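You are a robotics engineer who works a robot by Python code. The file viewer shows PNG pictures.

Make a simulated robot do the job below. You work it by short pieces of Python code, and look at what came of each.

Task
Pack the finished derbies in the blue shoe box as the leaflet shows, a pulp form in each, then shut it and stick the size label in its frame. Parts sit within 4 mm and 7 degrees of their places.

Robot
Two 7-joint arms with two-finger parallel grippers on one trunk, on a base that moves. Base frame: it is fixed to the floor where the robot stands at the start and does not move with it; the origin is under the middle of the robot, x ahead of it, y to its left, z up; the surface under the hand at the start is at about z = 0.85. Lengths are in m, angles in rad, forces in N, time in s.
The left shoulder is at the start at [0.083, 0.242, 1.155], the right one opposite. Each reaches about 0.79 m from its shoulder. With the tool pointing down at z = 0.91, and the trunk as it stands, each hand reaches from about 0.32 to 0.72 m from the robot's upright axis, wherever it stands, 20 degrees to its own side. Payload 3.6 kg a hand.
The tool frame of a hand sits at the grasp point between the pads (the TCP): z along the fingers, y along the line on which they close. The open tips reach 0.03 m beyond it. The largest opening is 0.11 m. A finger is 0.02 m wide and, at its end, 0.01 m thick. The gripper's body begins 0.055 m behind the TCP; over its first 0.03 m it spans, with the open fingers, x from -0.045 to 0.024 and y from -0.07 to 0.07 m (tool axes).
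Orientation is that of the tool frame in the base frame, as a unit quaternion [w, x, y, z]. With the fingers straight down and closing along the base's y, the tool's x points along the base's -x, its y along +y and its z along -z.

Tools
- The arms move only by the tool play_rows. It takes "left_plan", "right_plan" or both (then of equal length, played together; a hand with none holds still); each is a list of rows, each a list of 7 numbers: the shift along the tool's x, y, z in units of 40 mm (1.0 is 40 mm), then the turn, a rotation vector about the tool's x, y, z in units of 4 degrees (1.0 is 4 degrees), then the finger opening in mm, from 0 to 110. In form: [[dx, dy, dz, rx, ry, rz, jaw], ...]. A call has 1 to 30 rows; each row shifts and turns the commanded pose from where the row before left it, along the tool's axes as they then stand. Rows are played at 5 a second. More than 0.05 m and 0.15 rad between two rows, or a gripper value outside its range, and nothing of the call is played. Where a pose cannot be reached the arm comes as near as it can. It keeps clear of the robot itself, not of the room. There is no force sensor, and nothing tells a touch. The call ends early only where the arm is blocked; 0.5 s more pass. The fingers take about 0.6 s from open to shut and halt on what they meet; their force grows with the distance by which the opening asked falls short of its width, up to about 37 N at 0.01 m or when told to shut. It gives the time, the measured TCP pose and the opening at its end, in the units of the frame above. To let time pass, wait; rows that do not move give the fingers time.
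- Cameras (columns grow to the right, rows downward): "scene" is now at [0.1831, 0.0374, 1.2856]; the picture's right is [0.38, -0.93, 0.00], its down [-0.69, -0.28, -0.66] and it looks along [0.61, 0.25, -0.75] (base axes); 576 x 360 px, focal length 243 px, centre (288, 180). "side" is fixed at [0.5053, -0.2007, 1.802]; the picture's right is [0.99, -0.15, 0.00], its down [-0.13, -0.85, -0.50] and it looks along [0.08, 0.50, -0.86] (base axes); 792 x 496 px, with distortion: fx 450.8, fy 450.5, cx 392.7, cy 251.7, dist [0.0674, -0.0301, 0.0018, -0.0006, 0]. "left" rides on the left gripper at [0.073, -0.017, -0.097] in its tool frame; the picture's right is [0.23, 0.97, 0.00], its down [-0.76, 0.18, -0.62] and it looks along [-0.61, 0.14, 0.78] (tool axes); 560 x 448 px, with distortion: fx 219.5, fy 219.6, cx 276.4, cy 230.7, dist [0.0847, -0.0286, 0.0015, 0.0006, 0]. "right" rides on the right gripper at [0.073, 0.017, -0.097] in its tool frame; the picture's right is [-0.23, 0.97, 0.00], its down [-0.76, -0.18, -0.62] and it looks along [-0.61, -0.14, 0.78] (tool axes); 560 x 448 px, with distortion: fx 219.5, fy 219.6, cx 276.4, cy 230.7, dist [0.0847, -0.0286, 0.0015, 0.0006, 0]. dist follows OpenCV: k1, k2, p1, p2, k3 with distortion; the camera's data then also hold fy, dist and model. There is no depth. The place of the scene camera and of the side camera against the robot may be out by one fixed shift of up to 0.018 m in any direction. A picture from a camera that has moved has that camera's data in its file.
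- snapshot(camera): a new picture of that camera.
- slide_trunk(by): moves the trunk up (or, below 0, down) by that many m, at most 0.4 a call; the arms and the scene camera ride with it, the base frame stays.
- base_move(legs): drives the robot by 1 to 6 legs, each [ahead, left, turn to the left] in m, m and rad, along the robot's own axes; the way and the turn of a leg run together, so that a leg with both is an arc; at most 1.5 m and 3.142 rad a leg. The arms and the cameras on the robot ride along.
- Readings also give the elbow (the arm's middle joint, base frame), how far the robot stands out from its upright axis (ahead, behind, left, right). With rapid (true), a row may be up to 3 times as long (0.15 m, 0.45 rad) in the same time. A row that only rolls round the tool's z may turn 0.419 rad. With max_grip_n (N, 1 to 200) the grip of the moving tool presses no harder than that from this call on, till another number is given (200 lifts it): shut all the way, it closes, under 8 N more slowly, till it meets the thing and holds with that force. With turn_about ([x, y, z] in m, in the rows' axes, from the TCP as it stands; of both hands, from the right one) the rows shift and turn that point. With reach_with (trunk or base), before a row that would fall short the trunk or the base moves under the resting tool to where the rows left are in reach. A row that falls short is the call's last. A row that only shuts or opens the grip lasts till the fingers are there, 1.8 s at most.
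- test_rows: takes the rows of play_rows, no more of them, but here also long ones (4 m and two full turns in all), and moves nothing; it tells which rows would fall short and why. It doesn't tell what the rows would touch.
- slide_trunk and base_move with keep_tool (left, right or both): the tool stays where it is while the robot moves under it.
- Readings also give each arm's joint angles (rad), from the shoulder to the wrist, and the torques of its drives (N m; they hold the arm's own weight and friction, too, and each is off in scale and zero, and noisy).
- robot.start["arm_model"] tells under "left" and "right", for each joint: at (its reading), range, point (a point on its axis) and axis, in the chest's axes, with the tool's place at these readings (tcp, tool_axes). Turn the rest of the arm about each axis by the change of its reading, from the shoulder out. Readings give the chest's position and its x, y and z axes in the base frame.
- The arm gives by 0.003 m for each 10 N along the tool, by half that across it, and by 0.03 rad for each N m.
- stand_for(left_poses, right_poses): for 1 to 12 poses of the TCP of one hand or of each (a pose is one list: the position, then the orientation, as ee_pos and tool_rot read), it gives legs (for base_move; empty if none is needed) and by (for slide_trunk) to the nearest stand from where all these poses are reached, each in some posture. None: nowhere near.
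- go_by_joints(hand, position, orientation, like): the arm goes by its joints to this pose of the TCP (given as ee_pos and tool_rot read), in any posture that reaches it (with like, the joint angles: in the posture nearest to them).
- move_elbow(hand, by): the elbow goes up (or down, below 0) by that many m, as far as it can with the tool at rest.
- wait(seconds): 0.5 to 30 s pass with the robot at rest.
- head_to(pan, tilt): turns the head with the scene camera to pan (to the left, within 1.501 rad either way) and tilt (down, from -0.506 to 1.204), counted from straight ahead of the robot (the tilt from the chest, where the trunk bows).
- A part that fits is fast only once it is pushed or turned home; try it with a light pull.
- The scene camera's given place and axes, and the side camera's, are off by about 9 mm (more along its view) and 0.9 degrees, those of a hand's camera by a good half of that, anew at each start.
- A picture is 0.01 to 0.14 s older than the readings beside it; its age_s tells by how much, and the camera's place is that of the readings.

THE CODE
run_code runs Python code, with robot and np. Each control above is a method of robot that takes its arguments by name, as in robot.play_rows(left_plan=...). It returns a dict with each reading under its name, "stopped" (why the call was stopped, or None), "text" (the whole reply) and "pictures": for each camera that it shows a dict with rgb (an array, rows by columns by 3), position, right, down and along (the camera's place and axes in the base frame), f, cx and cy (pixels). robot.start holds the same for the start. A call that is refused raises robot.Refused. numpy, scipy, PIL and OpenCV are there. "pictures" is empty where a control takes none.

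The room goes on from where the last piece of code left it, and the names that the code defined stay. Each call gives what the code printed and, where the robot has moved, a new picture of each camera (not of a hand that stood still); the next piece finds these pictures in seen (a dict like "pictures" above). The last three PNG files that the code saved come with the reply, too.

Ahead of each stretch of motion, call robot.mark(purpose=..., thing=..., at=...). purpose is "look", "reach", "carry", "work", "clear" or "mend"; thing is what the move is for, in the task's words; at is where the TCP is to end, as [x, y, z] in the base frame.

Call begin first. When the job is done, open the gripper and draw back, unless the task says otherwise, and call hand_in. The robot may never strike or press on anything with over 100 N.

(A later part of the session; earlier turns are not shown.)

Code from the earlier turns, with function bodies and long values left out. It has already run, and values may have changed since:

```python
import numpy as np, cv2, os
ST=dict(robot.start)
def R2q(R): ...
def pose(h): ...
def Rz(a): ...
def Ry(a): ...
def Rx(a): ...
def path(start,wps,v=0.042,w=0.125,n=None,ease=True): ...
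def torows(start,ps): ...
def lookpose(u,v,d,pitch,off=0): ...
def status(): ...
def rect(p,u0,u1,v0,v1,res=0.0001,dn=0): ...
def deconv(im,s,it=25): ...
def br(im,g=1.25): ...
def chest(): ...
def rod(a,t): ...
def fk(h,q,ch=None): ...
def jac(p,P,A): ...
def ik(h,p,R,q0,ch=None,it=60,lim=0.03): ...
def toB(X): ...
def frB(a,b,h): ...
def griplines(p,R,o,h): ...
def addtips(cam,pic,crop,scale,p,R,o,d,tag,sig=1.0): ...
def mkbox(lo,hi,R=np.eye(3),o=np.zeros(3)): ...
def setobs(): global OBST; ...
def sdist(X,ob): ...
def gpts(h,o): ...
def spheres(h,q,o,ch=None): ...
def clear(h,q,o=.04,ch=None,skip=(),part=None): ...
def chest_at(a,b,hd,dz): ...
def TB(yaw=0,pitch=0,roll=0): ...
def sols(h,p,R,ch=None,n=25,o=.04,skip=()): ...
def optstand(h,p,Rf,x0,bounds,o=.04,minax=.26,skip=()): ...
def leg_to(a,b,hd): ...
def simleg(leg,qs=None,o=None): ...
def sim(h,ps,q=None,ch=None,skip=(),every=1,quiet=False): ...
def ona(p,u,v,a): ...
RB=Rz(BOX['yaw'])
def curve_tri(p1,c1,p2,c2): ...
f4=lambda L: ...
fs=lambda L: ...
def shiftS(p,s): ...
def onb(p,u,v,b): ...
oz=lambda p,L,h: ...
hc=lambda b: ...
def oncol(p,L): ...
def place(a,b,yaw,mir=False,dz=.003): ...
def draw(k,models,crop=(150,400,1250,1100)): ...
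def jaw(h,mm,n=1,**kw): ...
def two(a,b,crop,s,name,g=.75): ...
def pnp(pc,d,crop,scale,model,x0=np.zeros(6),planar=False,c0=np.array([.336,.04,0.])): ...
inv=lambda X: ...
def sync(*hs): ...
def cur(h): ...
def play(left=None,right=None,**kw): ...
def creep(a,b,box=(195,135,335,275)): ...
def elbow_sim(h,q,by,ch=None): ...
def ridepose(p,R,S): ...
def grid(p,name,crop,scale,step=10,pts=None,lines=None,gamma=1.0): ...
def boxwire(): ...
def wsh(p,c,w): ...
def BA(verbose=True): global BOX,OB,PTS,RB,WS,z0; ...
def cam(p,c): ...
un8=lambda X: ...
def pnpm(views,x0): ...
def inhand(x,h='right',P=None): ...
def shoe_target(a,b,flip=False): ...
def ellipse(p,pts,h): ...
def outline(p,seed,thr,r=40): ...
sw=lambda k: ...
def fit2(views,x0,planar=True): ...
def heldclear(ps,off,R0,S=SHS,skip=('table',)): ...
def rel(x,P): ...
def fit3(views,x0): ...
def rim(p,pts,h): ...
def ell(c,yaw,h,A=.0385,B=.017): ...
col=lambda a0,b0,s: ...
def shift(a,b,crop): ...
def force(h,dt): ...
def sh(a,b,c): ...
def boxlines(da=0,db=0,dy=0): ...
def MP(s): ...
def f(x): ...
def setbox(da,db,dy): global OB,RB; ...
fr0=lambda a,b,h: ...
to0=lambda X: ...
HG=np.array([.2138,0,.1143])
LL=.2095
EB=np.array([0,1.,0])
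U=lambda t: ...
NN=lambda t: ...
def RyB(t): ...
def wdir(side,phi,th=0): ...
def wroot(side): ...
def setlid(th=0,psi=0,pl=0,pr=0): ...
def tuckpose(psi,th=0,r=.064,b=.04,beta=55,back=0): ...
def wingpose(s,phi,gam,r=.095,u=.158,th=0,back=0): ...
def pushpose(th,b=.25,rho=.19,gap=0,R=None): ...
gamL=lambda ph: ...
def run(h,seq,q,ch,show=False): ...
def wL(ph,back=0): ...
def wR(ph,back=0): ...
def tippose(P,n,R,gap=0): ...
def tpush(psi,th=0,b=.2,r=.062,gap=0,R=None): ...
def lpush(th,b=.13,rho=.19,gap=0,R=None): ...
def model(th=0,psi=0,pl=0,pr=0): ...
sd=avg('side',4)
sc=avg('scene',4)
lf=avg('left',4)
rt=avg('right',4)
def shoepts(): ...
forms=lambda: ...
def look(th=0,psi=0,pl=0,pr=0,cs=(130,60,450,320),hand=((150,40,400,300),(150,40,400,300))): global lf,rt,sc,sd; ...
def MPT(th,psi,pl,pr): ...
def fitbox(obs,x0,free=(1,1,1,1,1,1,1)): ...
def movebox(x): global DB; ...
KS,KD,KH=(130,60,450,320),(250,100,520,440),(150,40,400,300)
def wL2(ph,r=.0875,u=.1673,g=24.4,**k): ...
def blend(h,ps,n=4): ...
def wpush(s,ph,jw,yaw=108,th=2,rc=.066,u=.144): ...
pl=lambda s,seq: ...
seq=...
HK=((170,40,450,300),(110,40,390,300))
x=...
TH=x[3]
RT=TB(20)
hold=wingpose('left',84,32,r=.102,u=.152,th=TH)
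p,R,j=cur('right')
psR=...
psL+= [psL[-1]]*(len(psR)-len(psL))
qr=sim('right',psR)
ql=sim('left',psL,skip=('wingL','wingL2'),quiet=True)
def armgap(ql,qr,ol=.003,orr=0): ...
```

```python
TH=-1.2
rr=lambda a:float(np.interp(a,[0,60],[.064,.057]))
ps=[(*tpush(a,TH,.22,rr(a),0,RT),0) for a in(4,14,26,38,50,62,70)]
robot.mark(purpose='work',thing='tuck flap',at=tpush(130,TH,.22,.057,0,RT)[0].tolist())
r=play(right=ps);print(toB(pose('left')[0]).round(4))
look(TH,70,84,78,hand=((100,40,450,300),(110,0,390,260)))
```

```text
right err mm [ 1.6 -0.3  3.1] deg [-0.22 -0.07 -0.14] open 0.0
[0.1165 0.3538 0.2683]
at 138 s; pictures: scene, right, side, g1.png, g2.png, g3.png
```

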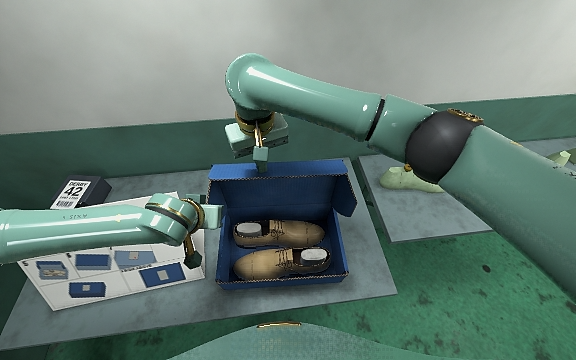

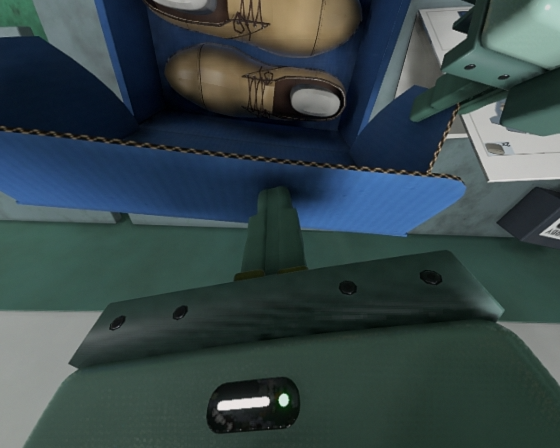

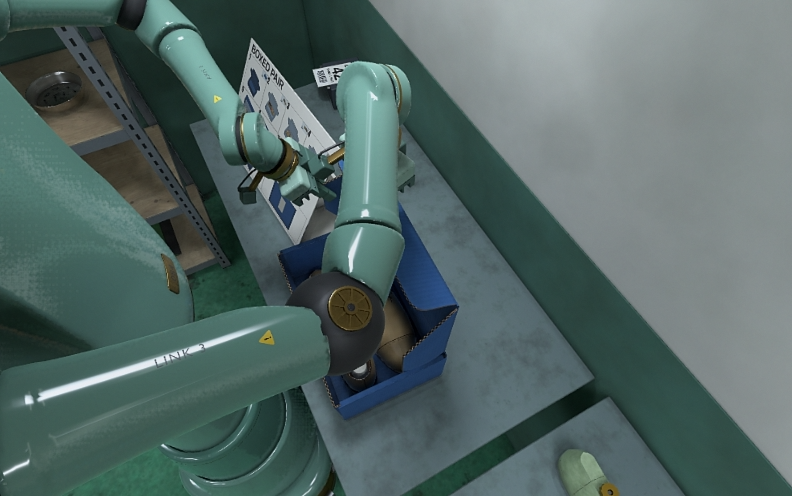

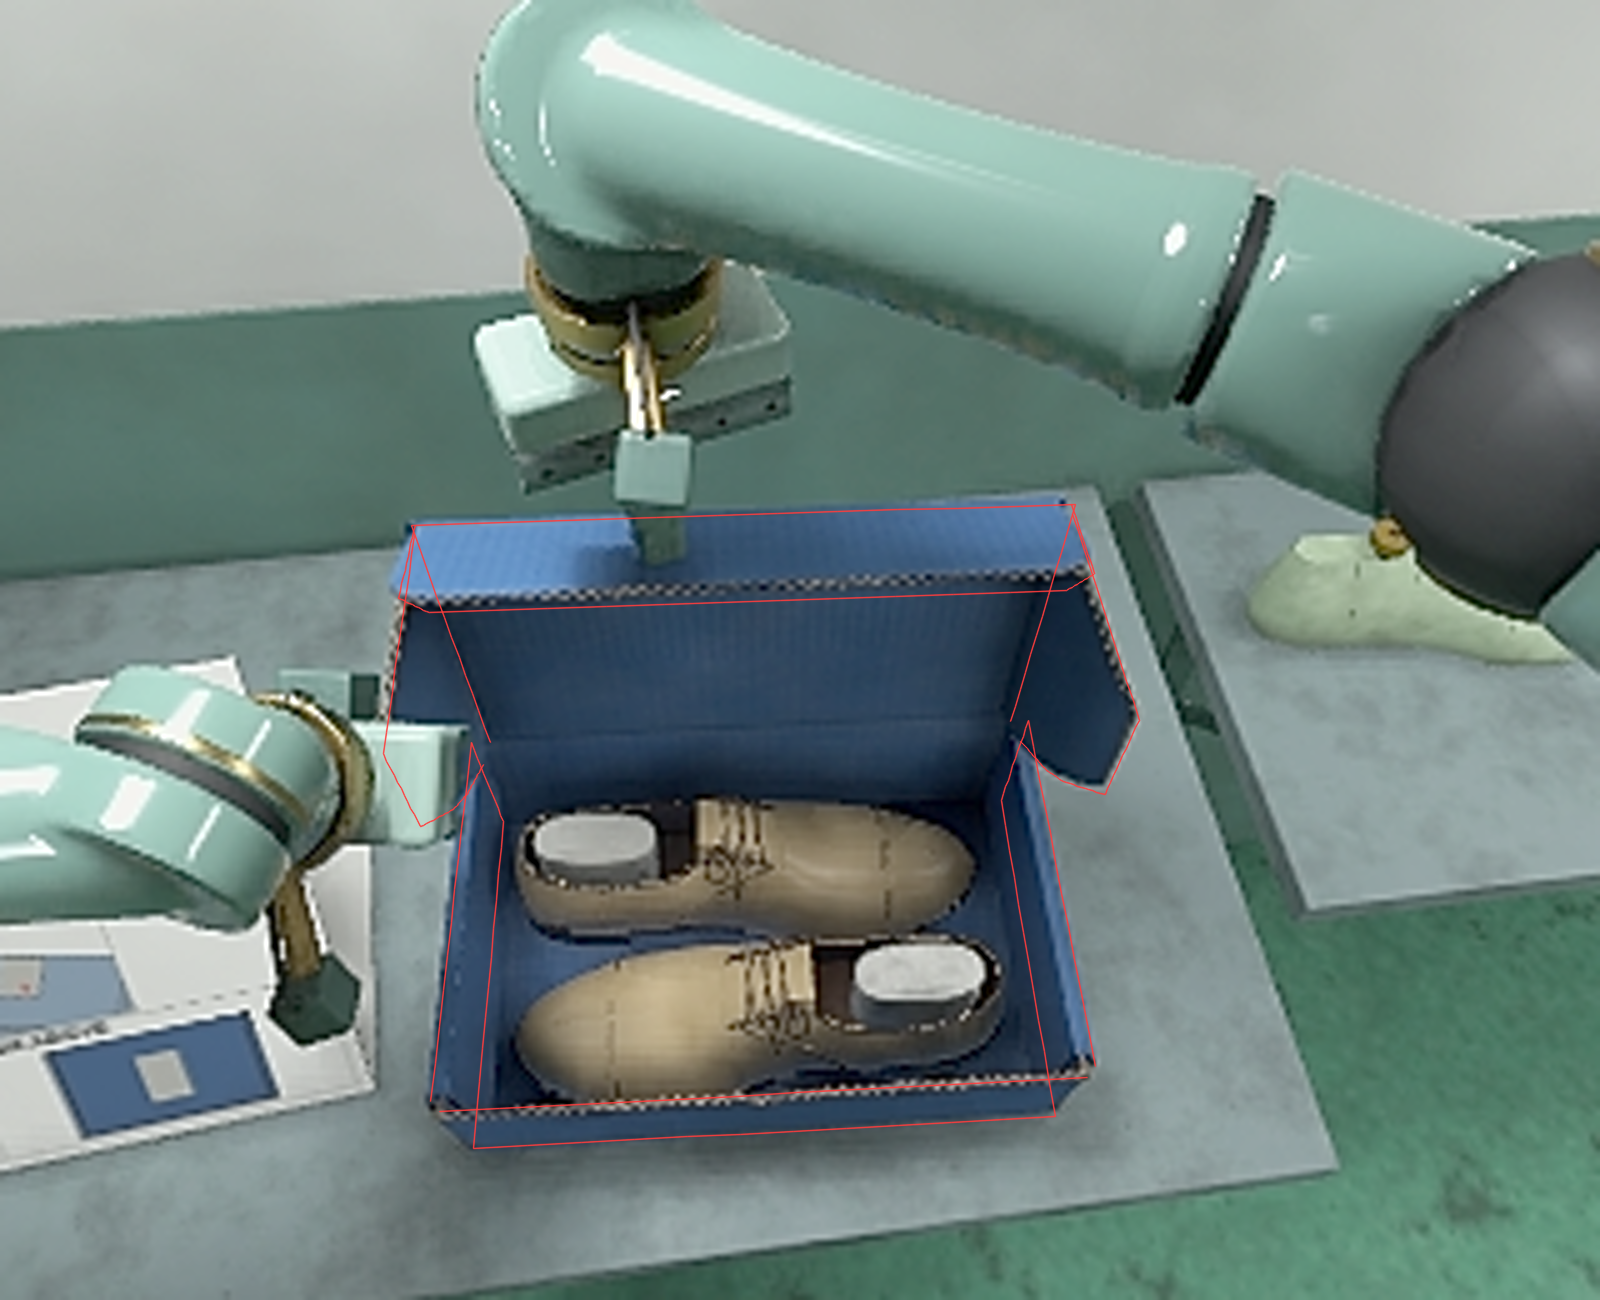

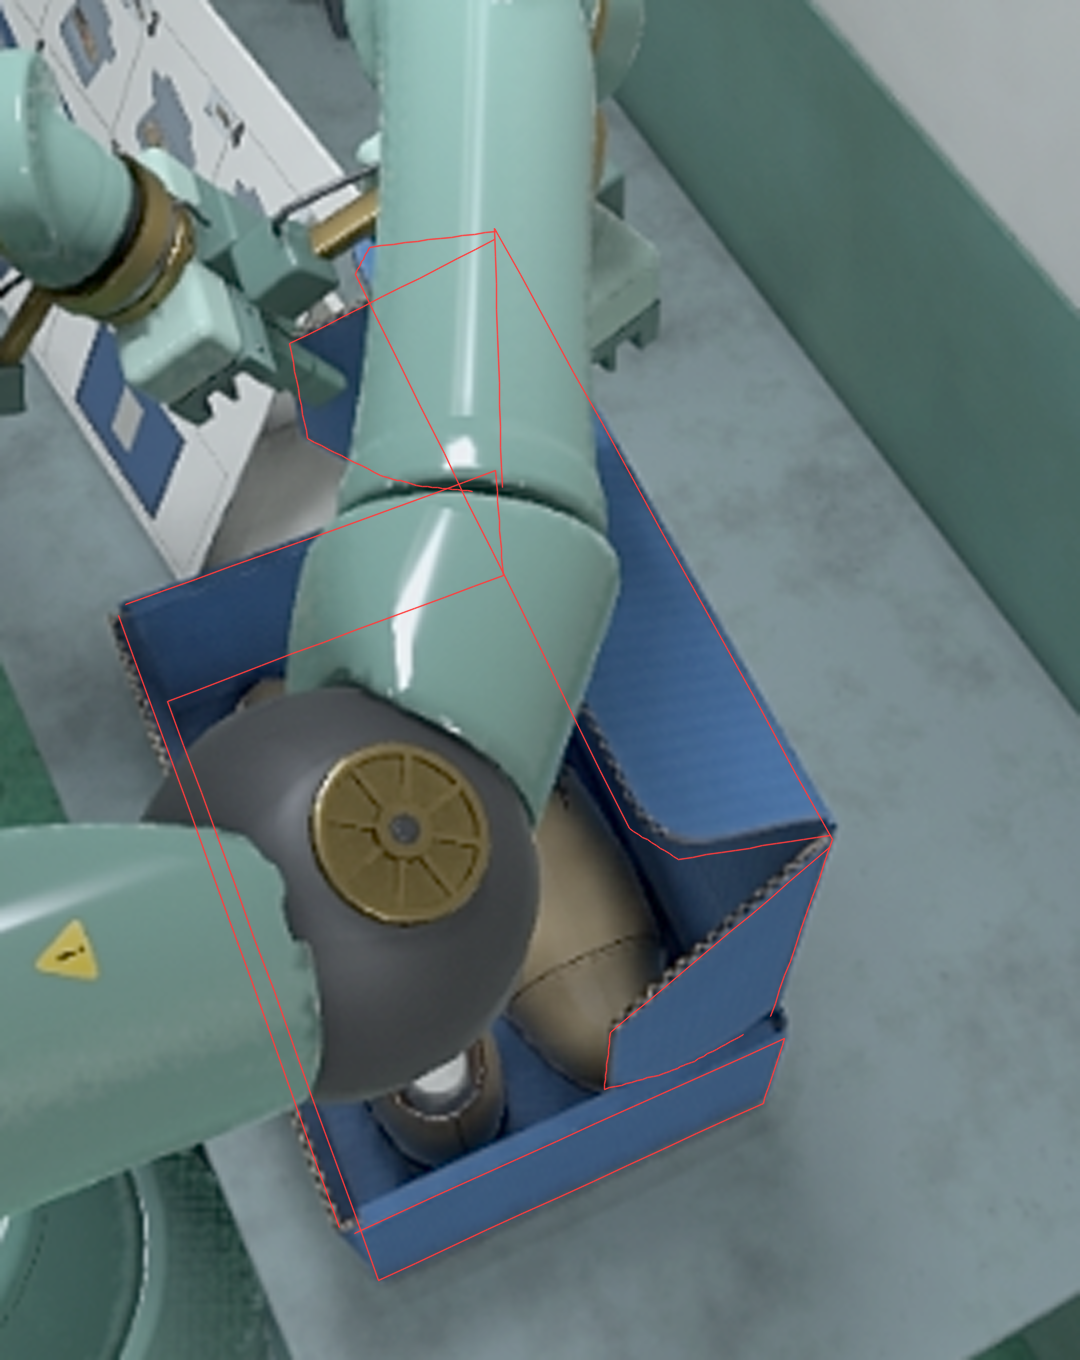

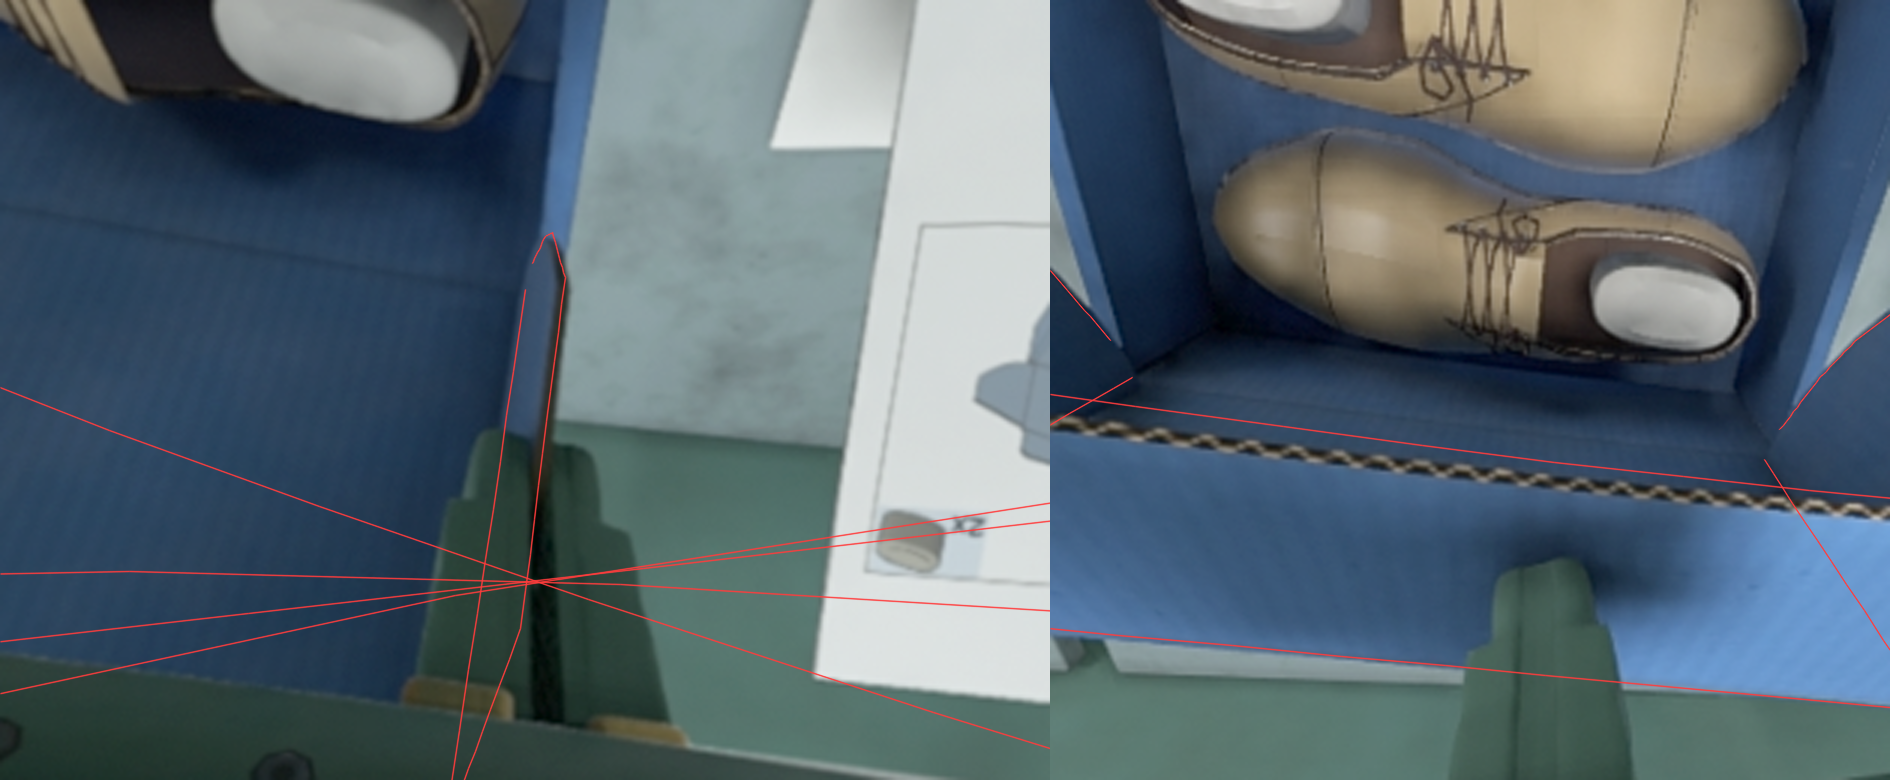

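```python
ps=[(*tpush(a,TH,.22,.057,0,RT),0) for a in(80,94,108,120,130,135)]
r=play(right=ps)
look(TH,130,84,78,hand=((100,40,450,300),(110,0,390,260)))
```

```text
right err mm [0.7 0.5 5.9] deg [-0.23 -0.43 -0.24] open 0.0
at 140 s; pictures: scene, right, side, g1.png, g2.png, g3.png
```

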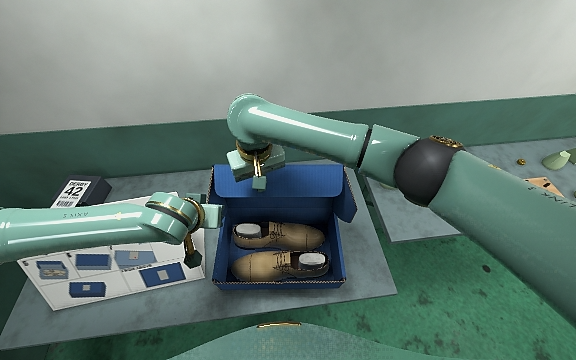

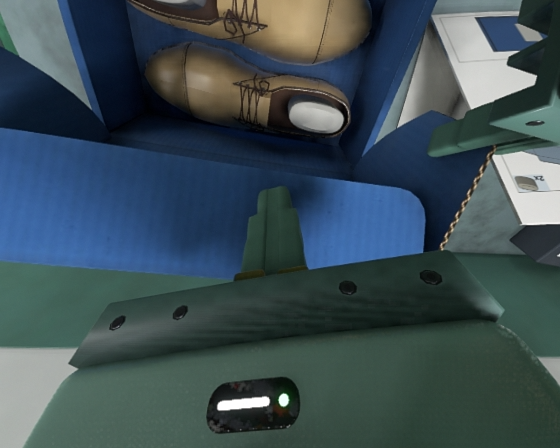

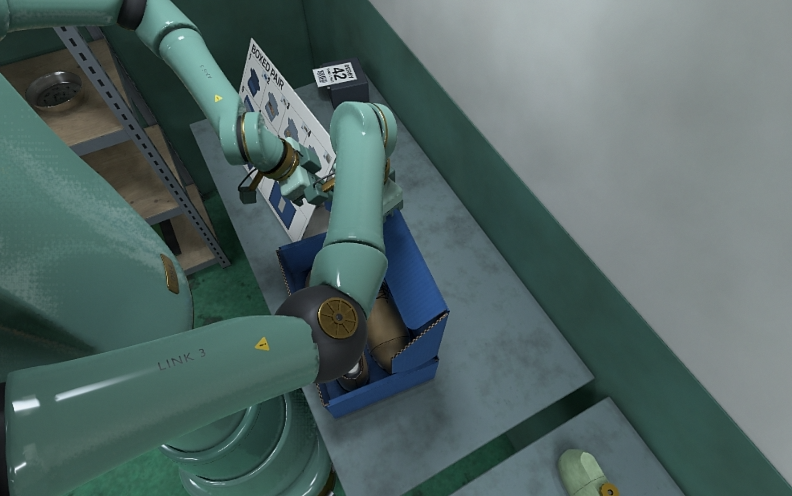

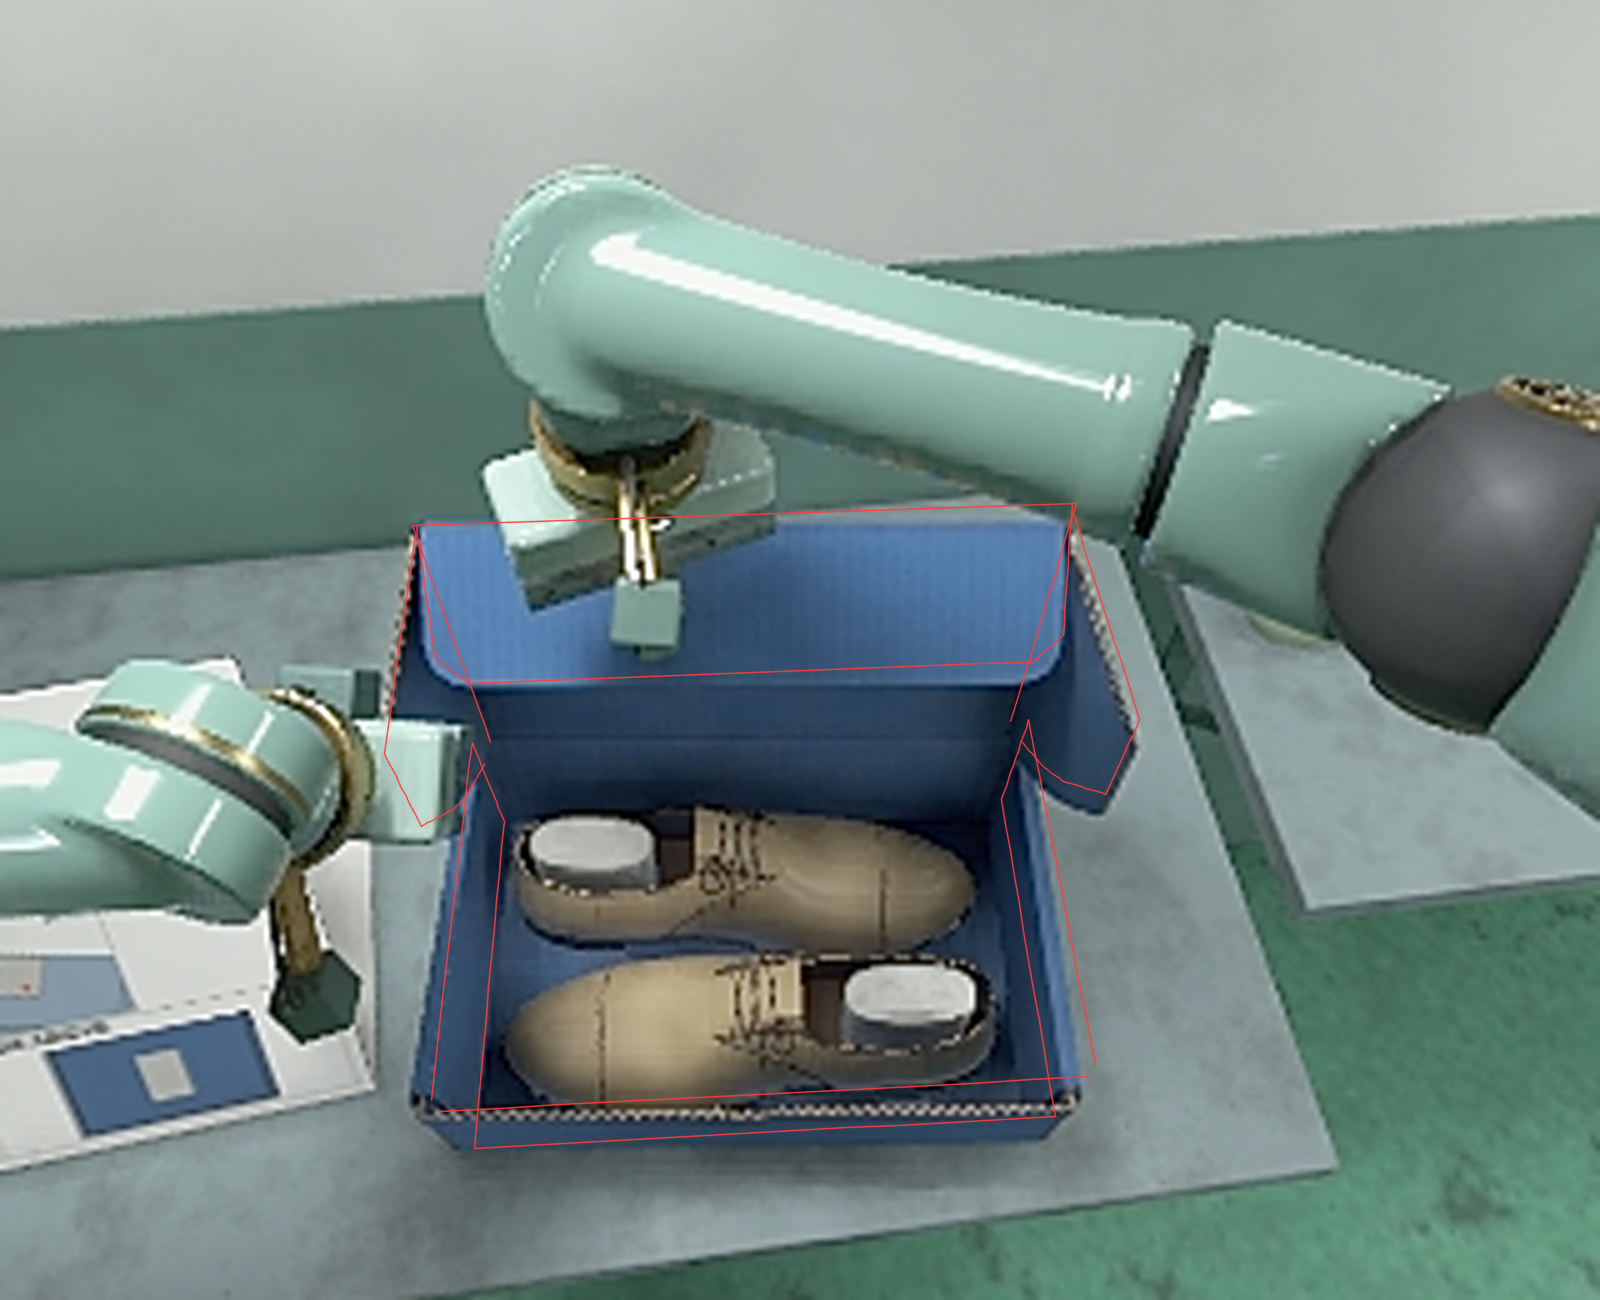

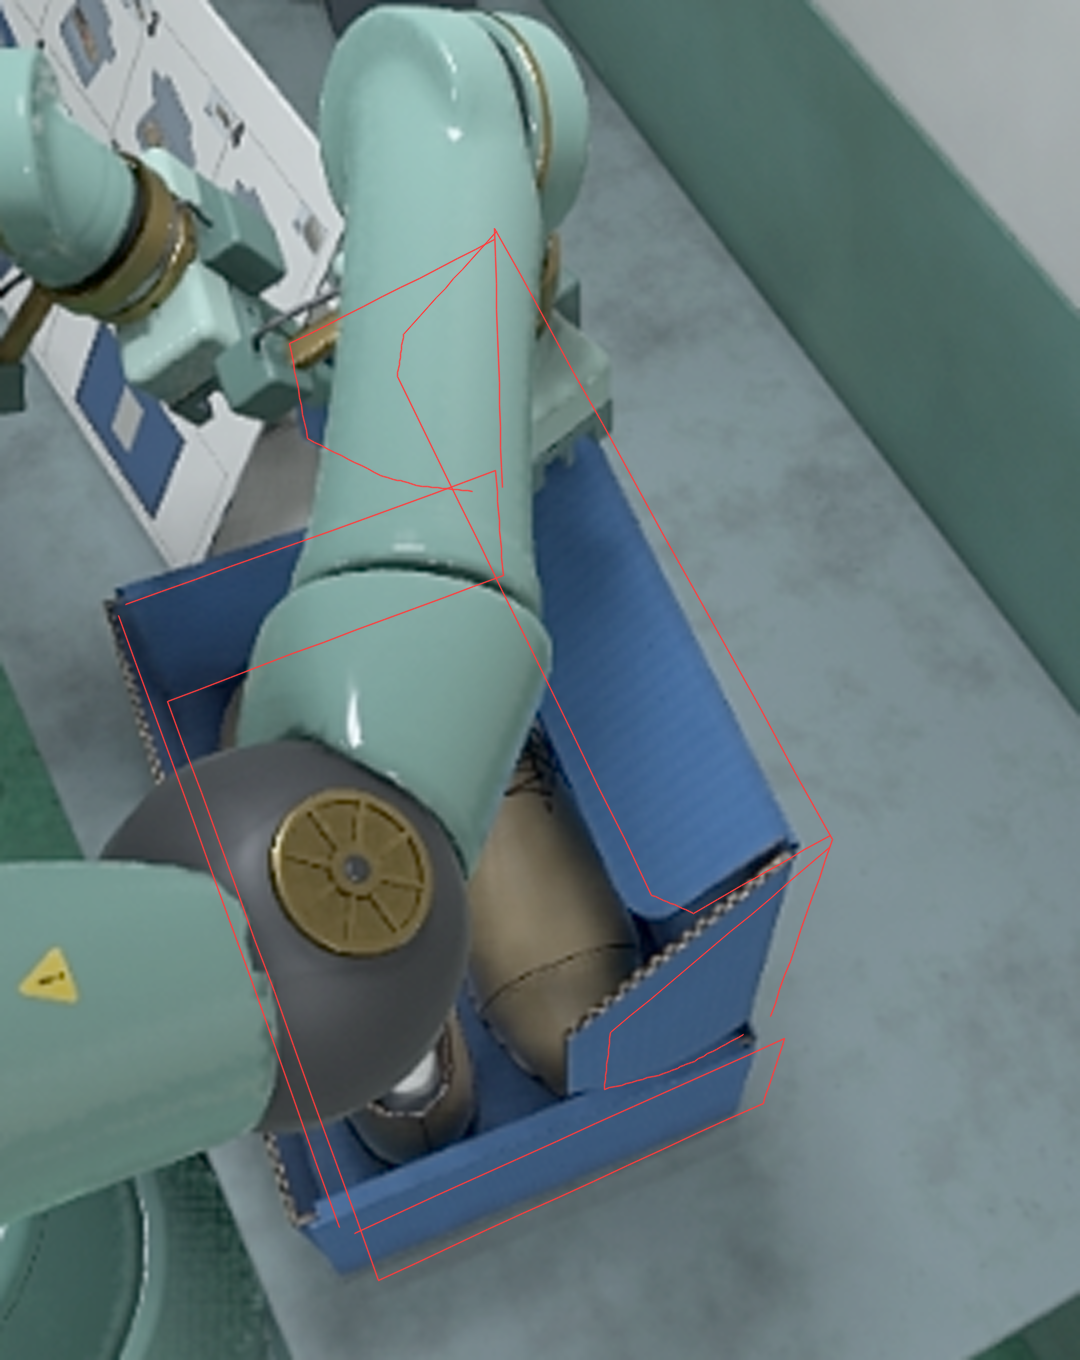

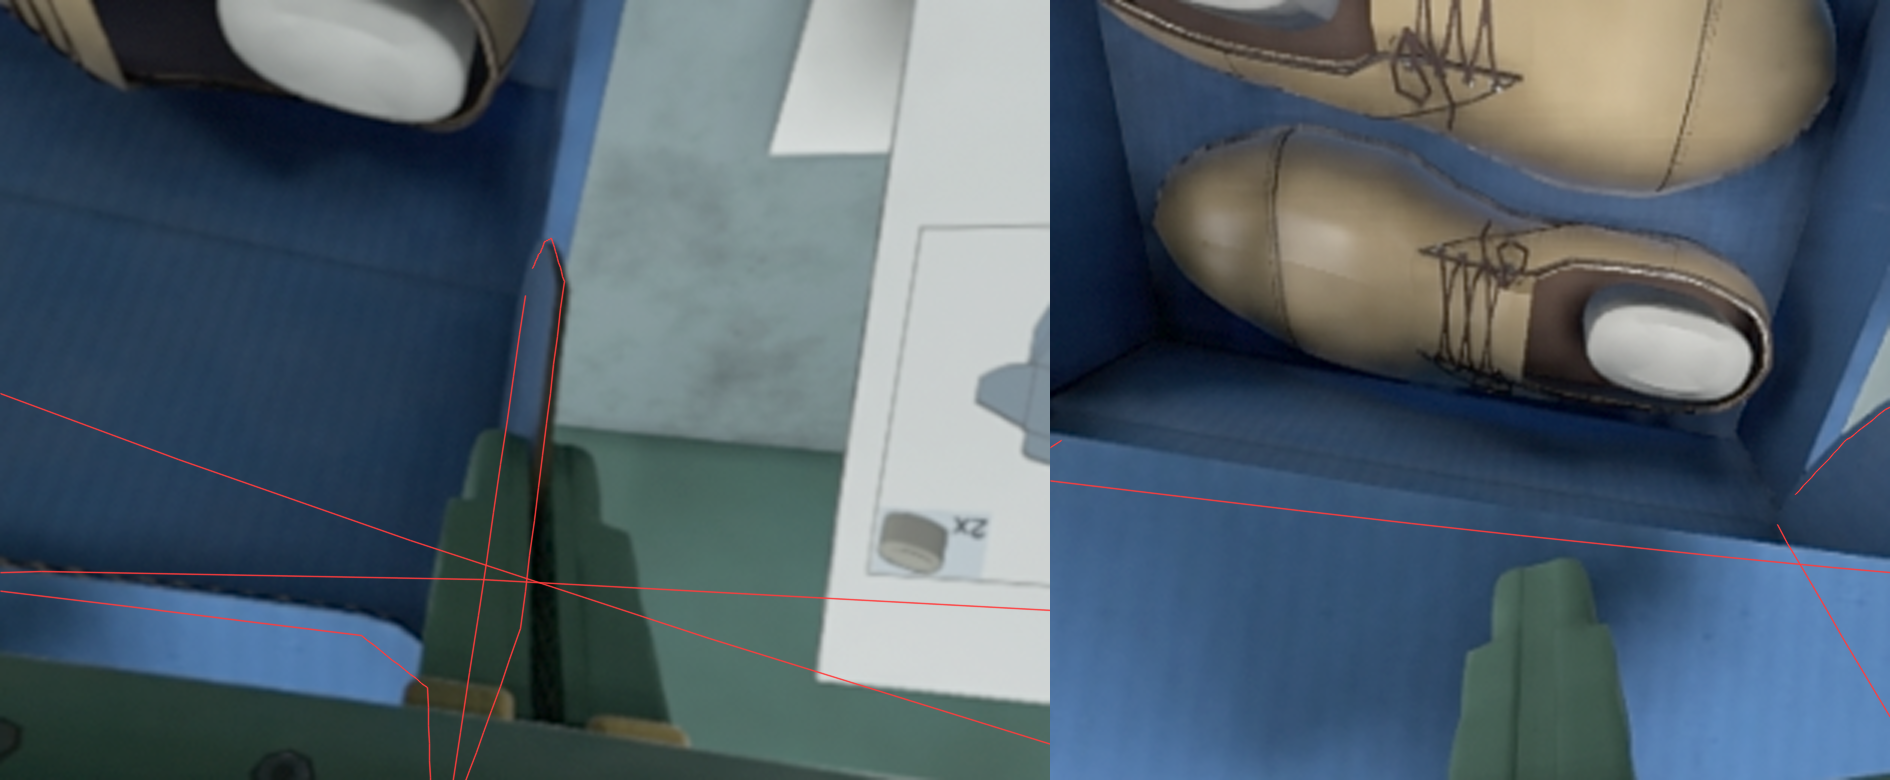

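```python
H2=((100,40,450,300),(110,0,390,260))
x=fitbox([(cam(lf,'left'),H2[0],3,[('wLb',562,290),(('hL','hR'),250,242),(('tL','tR'),150,581),(('BLt','FLt'),615,40)]),
 (cam(rt,'right'),H2[1],3,[(('tL','tR'),1300-1050,468),(('tL','tR'),1800-1050,543)]),
 (cam(sd,'side'),KD,4,[(('tL','tR'),590,815),(('cL','cR'),700,657),('wRr',790,850),('wRt',568,1037),('wRb',568,1095),('BRb',736,1111),('FRb',340,1275),('FLt',116,588)]),
 (cam(sc,'scene'),KS,5,[('FLb',458,1150),('FRb',1040,1141),(('cL','cR'),900,523),(('tL','tR'),800,686),('wRb',1098,815),('fwL',418,1112),('fwR',1076,1106)])],[-8,3,-3,-1,125,84,78])
print(force('right',np.array(ST['right_joint torques'])),toB(pose('right')[0]))
```

```text
da,db,dyaw,th,psi,pl,pr [ -7.5   6.1  -2.2  -0.8 134.   87.5  77.2] res [ 0.2 -4.3 -1.2  1.6 -0.8  2.7  2.3 -0.9 -0.5  0.2  2.  -0.1  0.4 -0.4 -0.6  0.1 -0.2  1.1 -0.7  0.7  0.5 -0.3 -0.   0.5  0.1 -1.   0.1  0.9  0.7  0.3  0.3
 -0.5 -0.3]
[ 9.5  5.8 10.9] [0.1643 0.2247 0.3216]
at 140 s; pictures: none, as the robot has not moved
```

```python
movebox(x);TH=x[3]
p,R,j=cur('right');C=HG+LL*U(TH);pa=toB(pose('right')[0]);off=RB.T@R@np.array([-.01,0,.03])
v=pa+off-C;v[1]=0;print(np.linalg.norm(v),np.degrees(np.arctan2(-v[0],v[2])))
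ps=[(frB(*(C+RyB(-d)@v+EB*pa[1]-off))+(p-pose('right')[0])*s,R,0) for d,s in((8,.6),(22,.3),(38,0),(54,0),(66,0))]
robot.mark(purpose='clear',thing='tuck flap',at=ps[-1][0].tolist())
r=play(right=ps)
look(TH,90,87,78,hand=H2)
```

```text
box from start [-0.0052 -0.0275] -6.36
0.049138944263223995 130.96474862023342
right err mm [0.  0.1 0.3] deg [-0.14  0.08 -0.14] open 0.0
at 141 s; pictures: scene, right, side, g1.png, g2.png, g3.png
```

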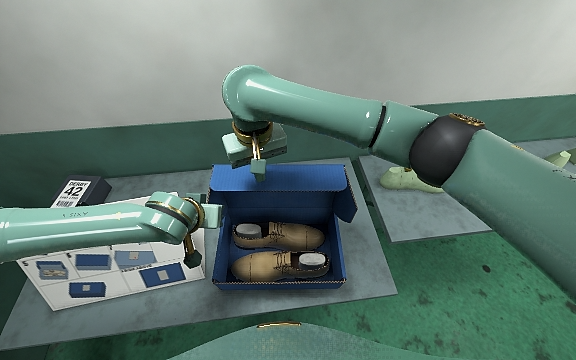

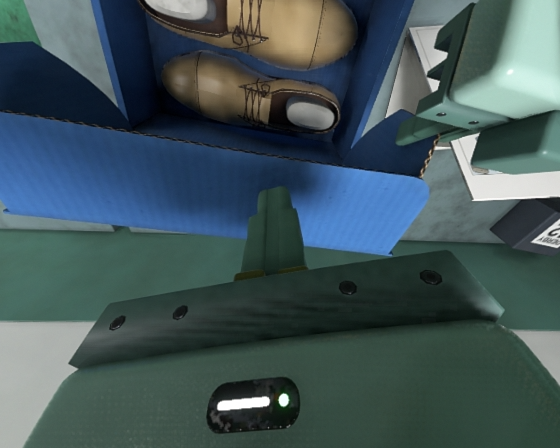

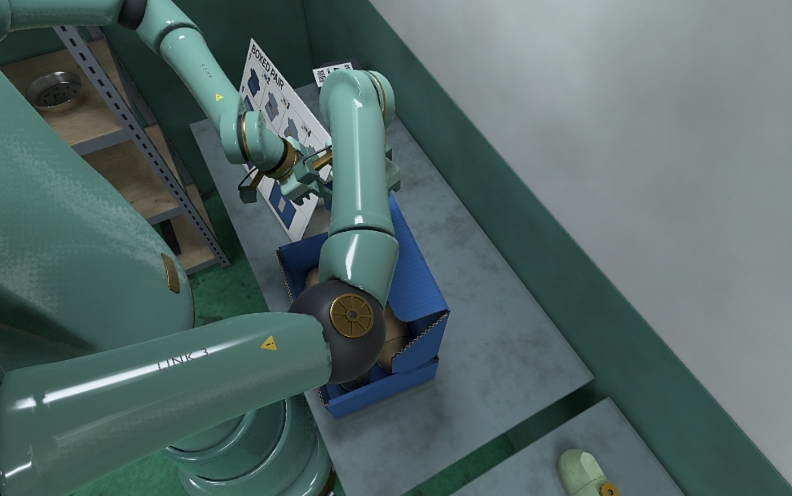

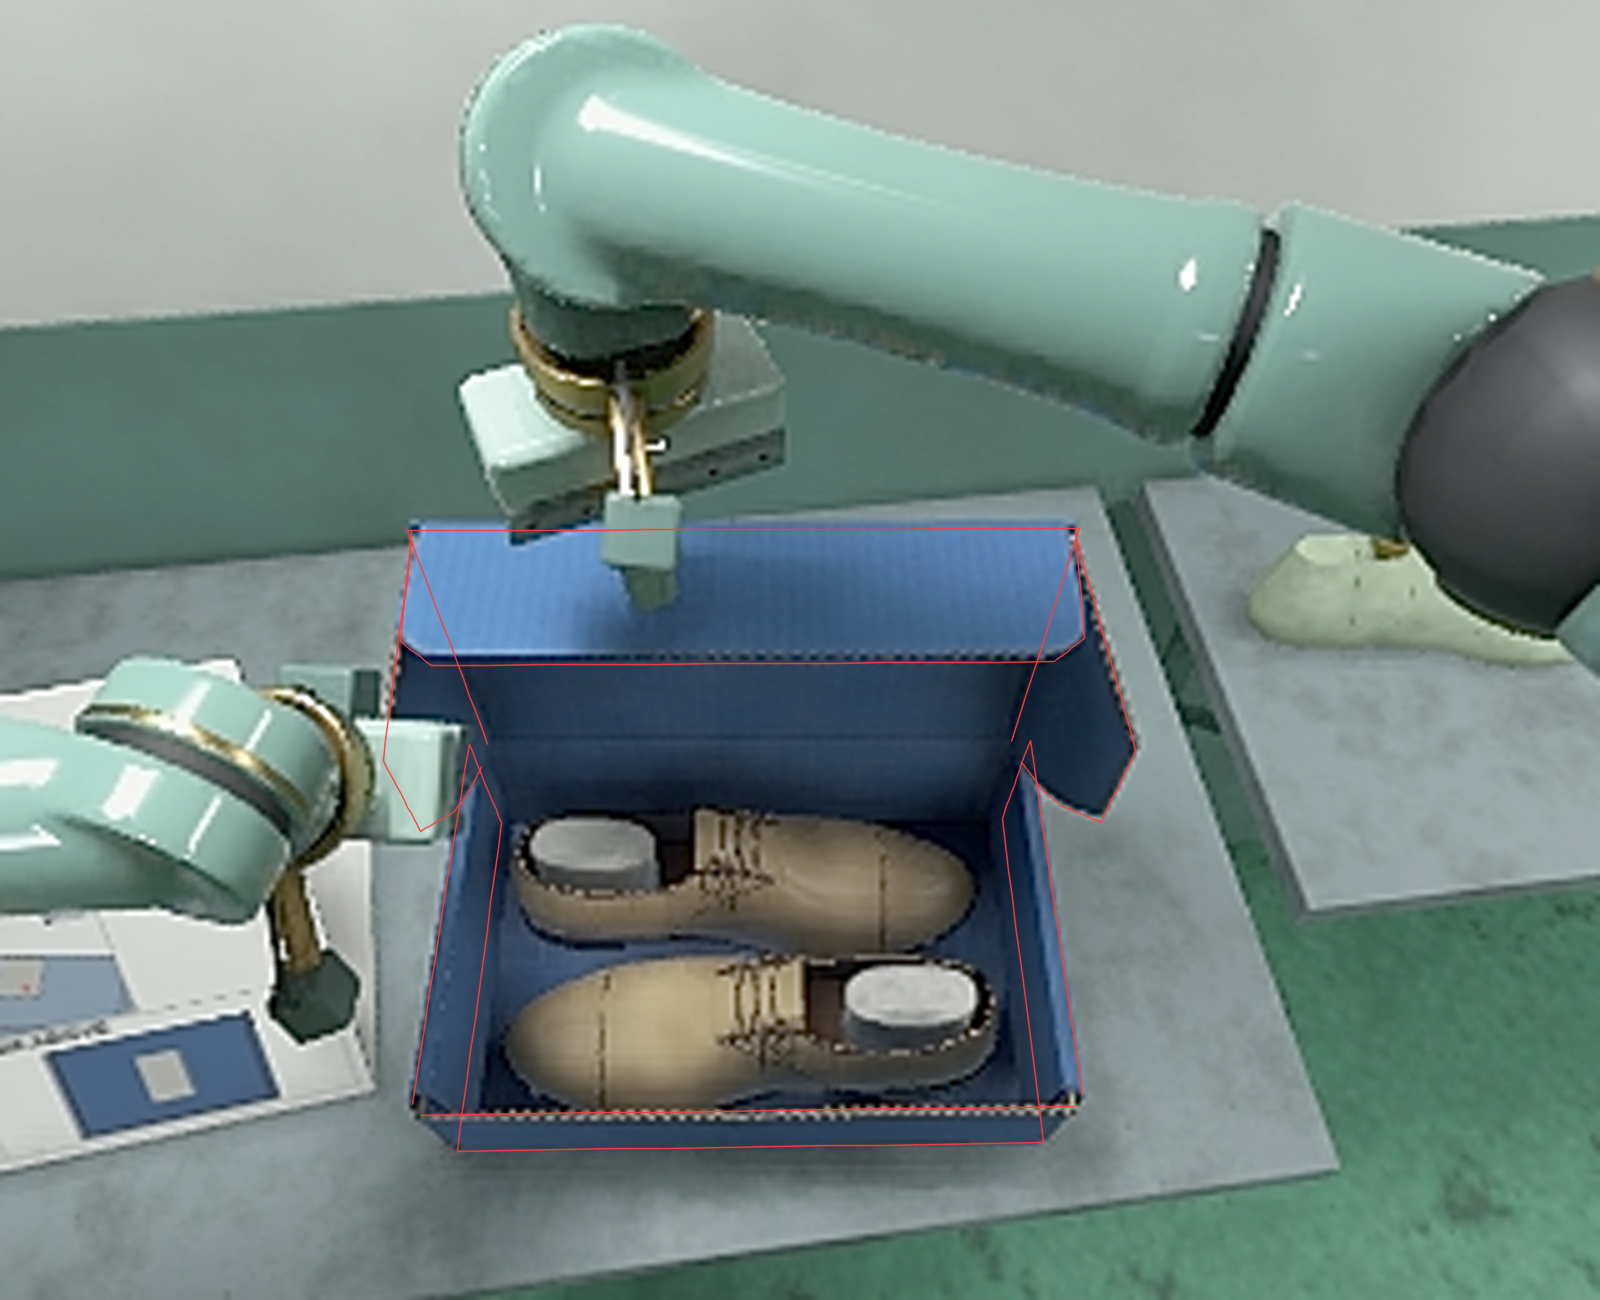

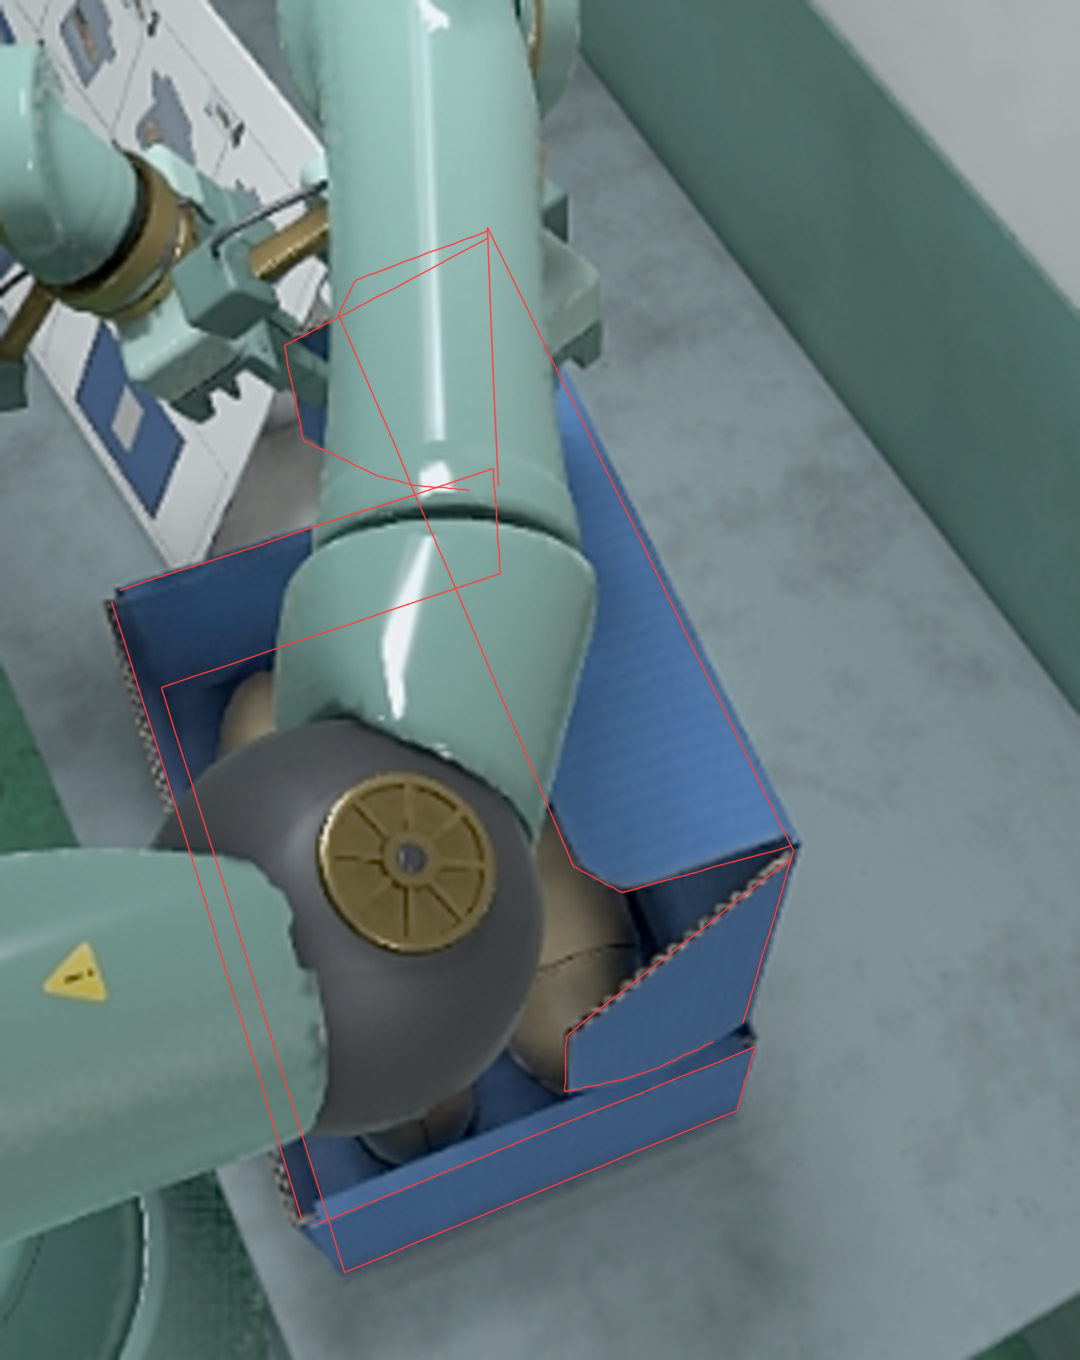

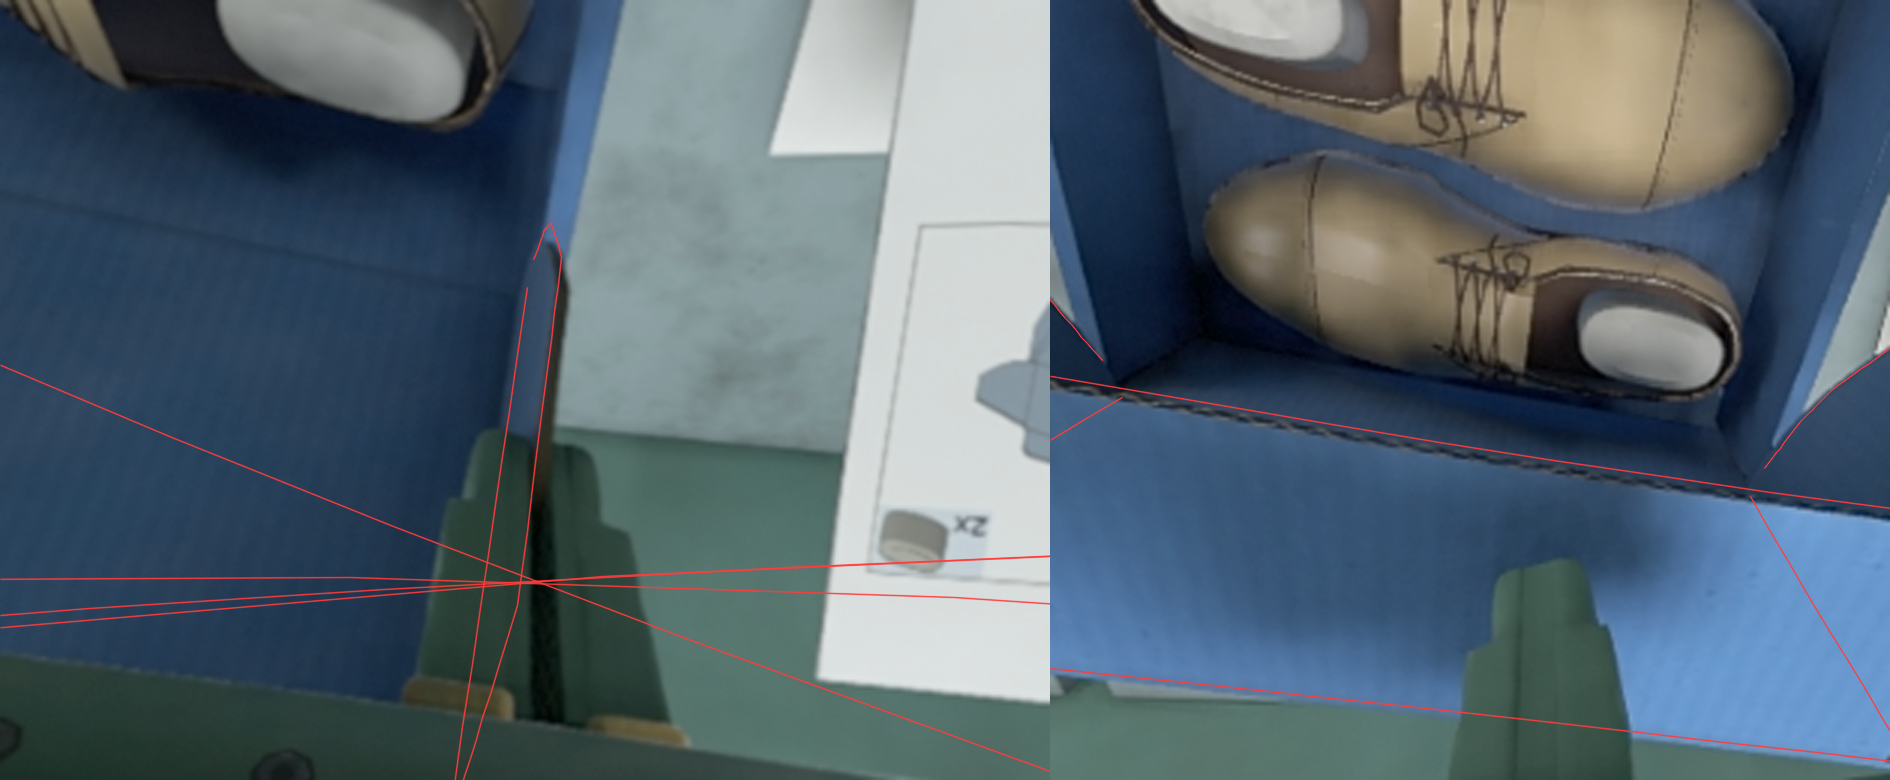

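```python
TH=-1.2;RP=TB(25);RG=TB(-30,20)
cfront=min([RB.T@RP@np.array([x,y,.03]) for x in(-.01,.01) for y in(-.01,.01)],key=lambda c:c[0])
def lp(th,gap=0,b=.12,rho=.19): return frB(*(HG+rho*U(th)-(.0015+gap)*NN(th)+b*EB-cfront)),RP,0
p,R,j=cur('left')
psL=[(p,R,16),(p,R,26)]+path((p,R,26),[(p-.05*R[:,2],R,26),(frB(.01,.335,.285),TB(-18,25),10),(frB(-.05,.27,.22),RG,0)])
psR=path(cur('right'),[(frB(.205,.17,.385),TB(23),0),(lp(TH,.012)[0]+[0,0,.032],RP,0),lp(TH,.005)],n=7)
psR+=[lp(t) for t in(3,11,20,28)]
print(len(psL),len(psR))
setlid(TH,89,80,77);ql=sim('left',psL,skip=('wingL',),quiet=True);qr=sim('right',psR[:7],quiet=True);print(armgap(ql,qr))
n=max(len(psL),len(psR));pad=lambda ps:ps+[ps[-1]]*(n-len(ps))
print(robot.test_rows(left_plan=torows(cur('left'),pad(psL)),right_plan=torows(cur('right'),pad(psR)))['text'][:200])
print([toB(a[0]).round(3).tolist() for a in psL])
robot.mark(purpose='work',thing='lid',at=lp(90)[0].tolist())
r=play(left=psL,right=psR)
look(28,89,90,90,hand=((100,40,450,300),(110,0,390,260)))
```

```text
10 11
worst (np.float64(0.022627518600919556), 'tuck', 52)
worst (np.float64(0.0062119039138140925), 'lid', 21)
0.255
every row is in reach
[[0.116, 0.347, 0.268], [0.116, 0.347, 0.268], [0.11, 0.348, 0.285], [0.088, 0.349, 0.311], [0.056, 0.347, 0.304], [0.023, 0.34, 0.292], [-0.005, 0.326, 0.275], [-0.027, 0.306, 0.254], [-0.044, 0.283, 0.232], [-0.05, 0.27, 0.22]]
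left err mm [-0.6  1.5 -0.2] deg [-0.03  0.2  -0.16] open 0.0
right err mm [0.7 1.  4.5] deg [ 0.11 -0.33 -0.08] open 0.0
at 144 s; pictures: scene, right, left, side, g1.png, g2.png, g3.png
```

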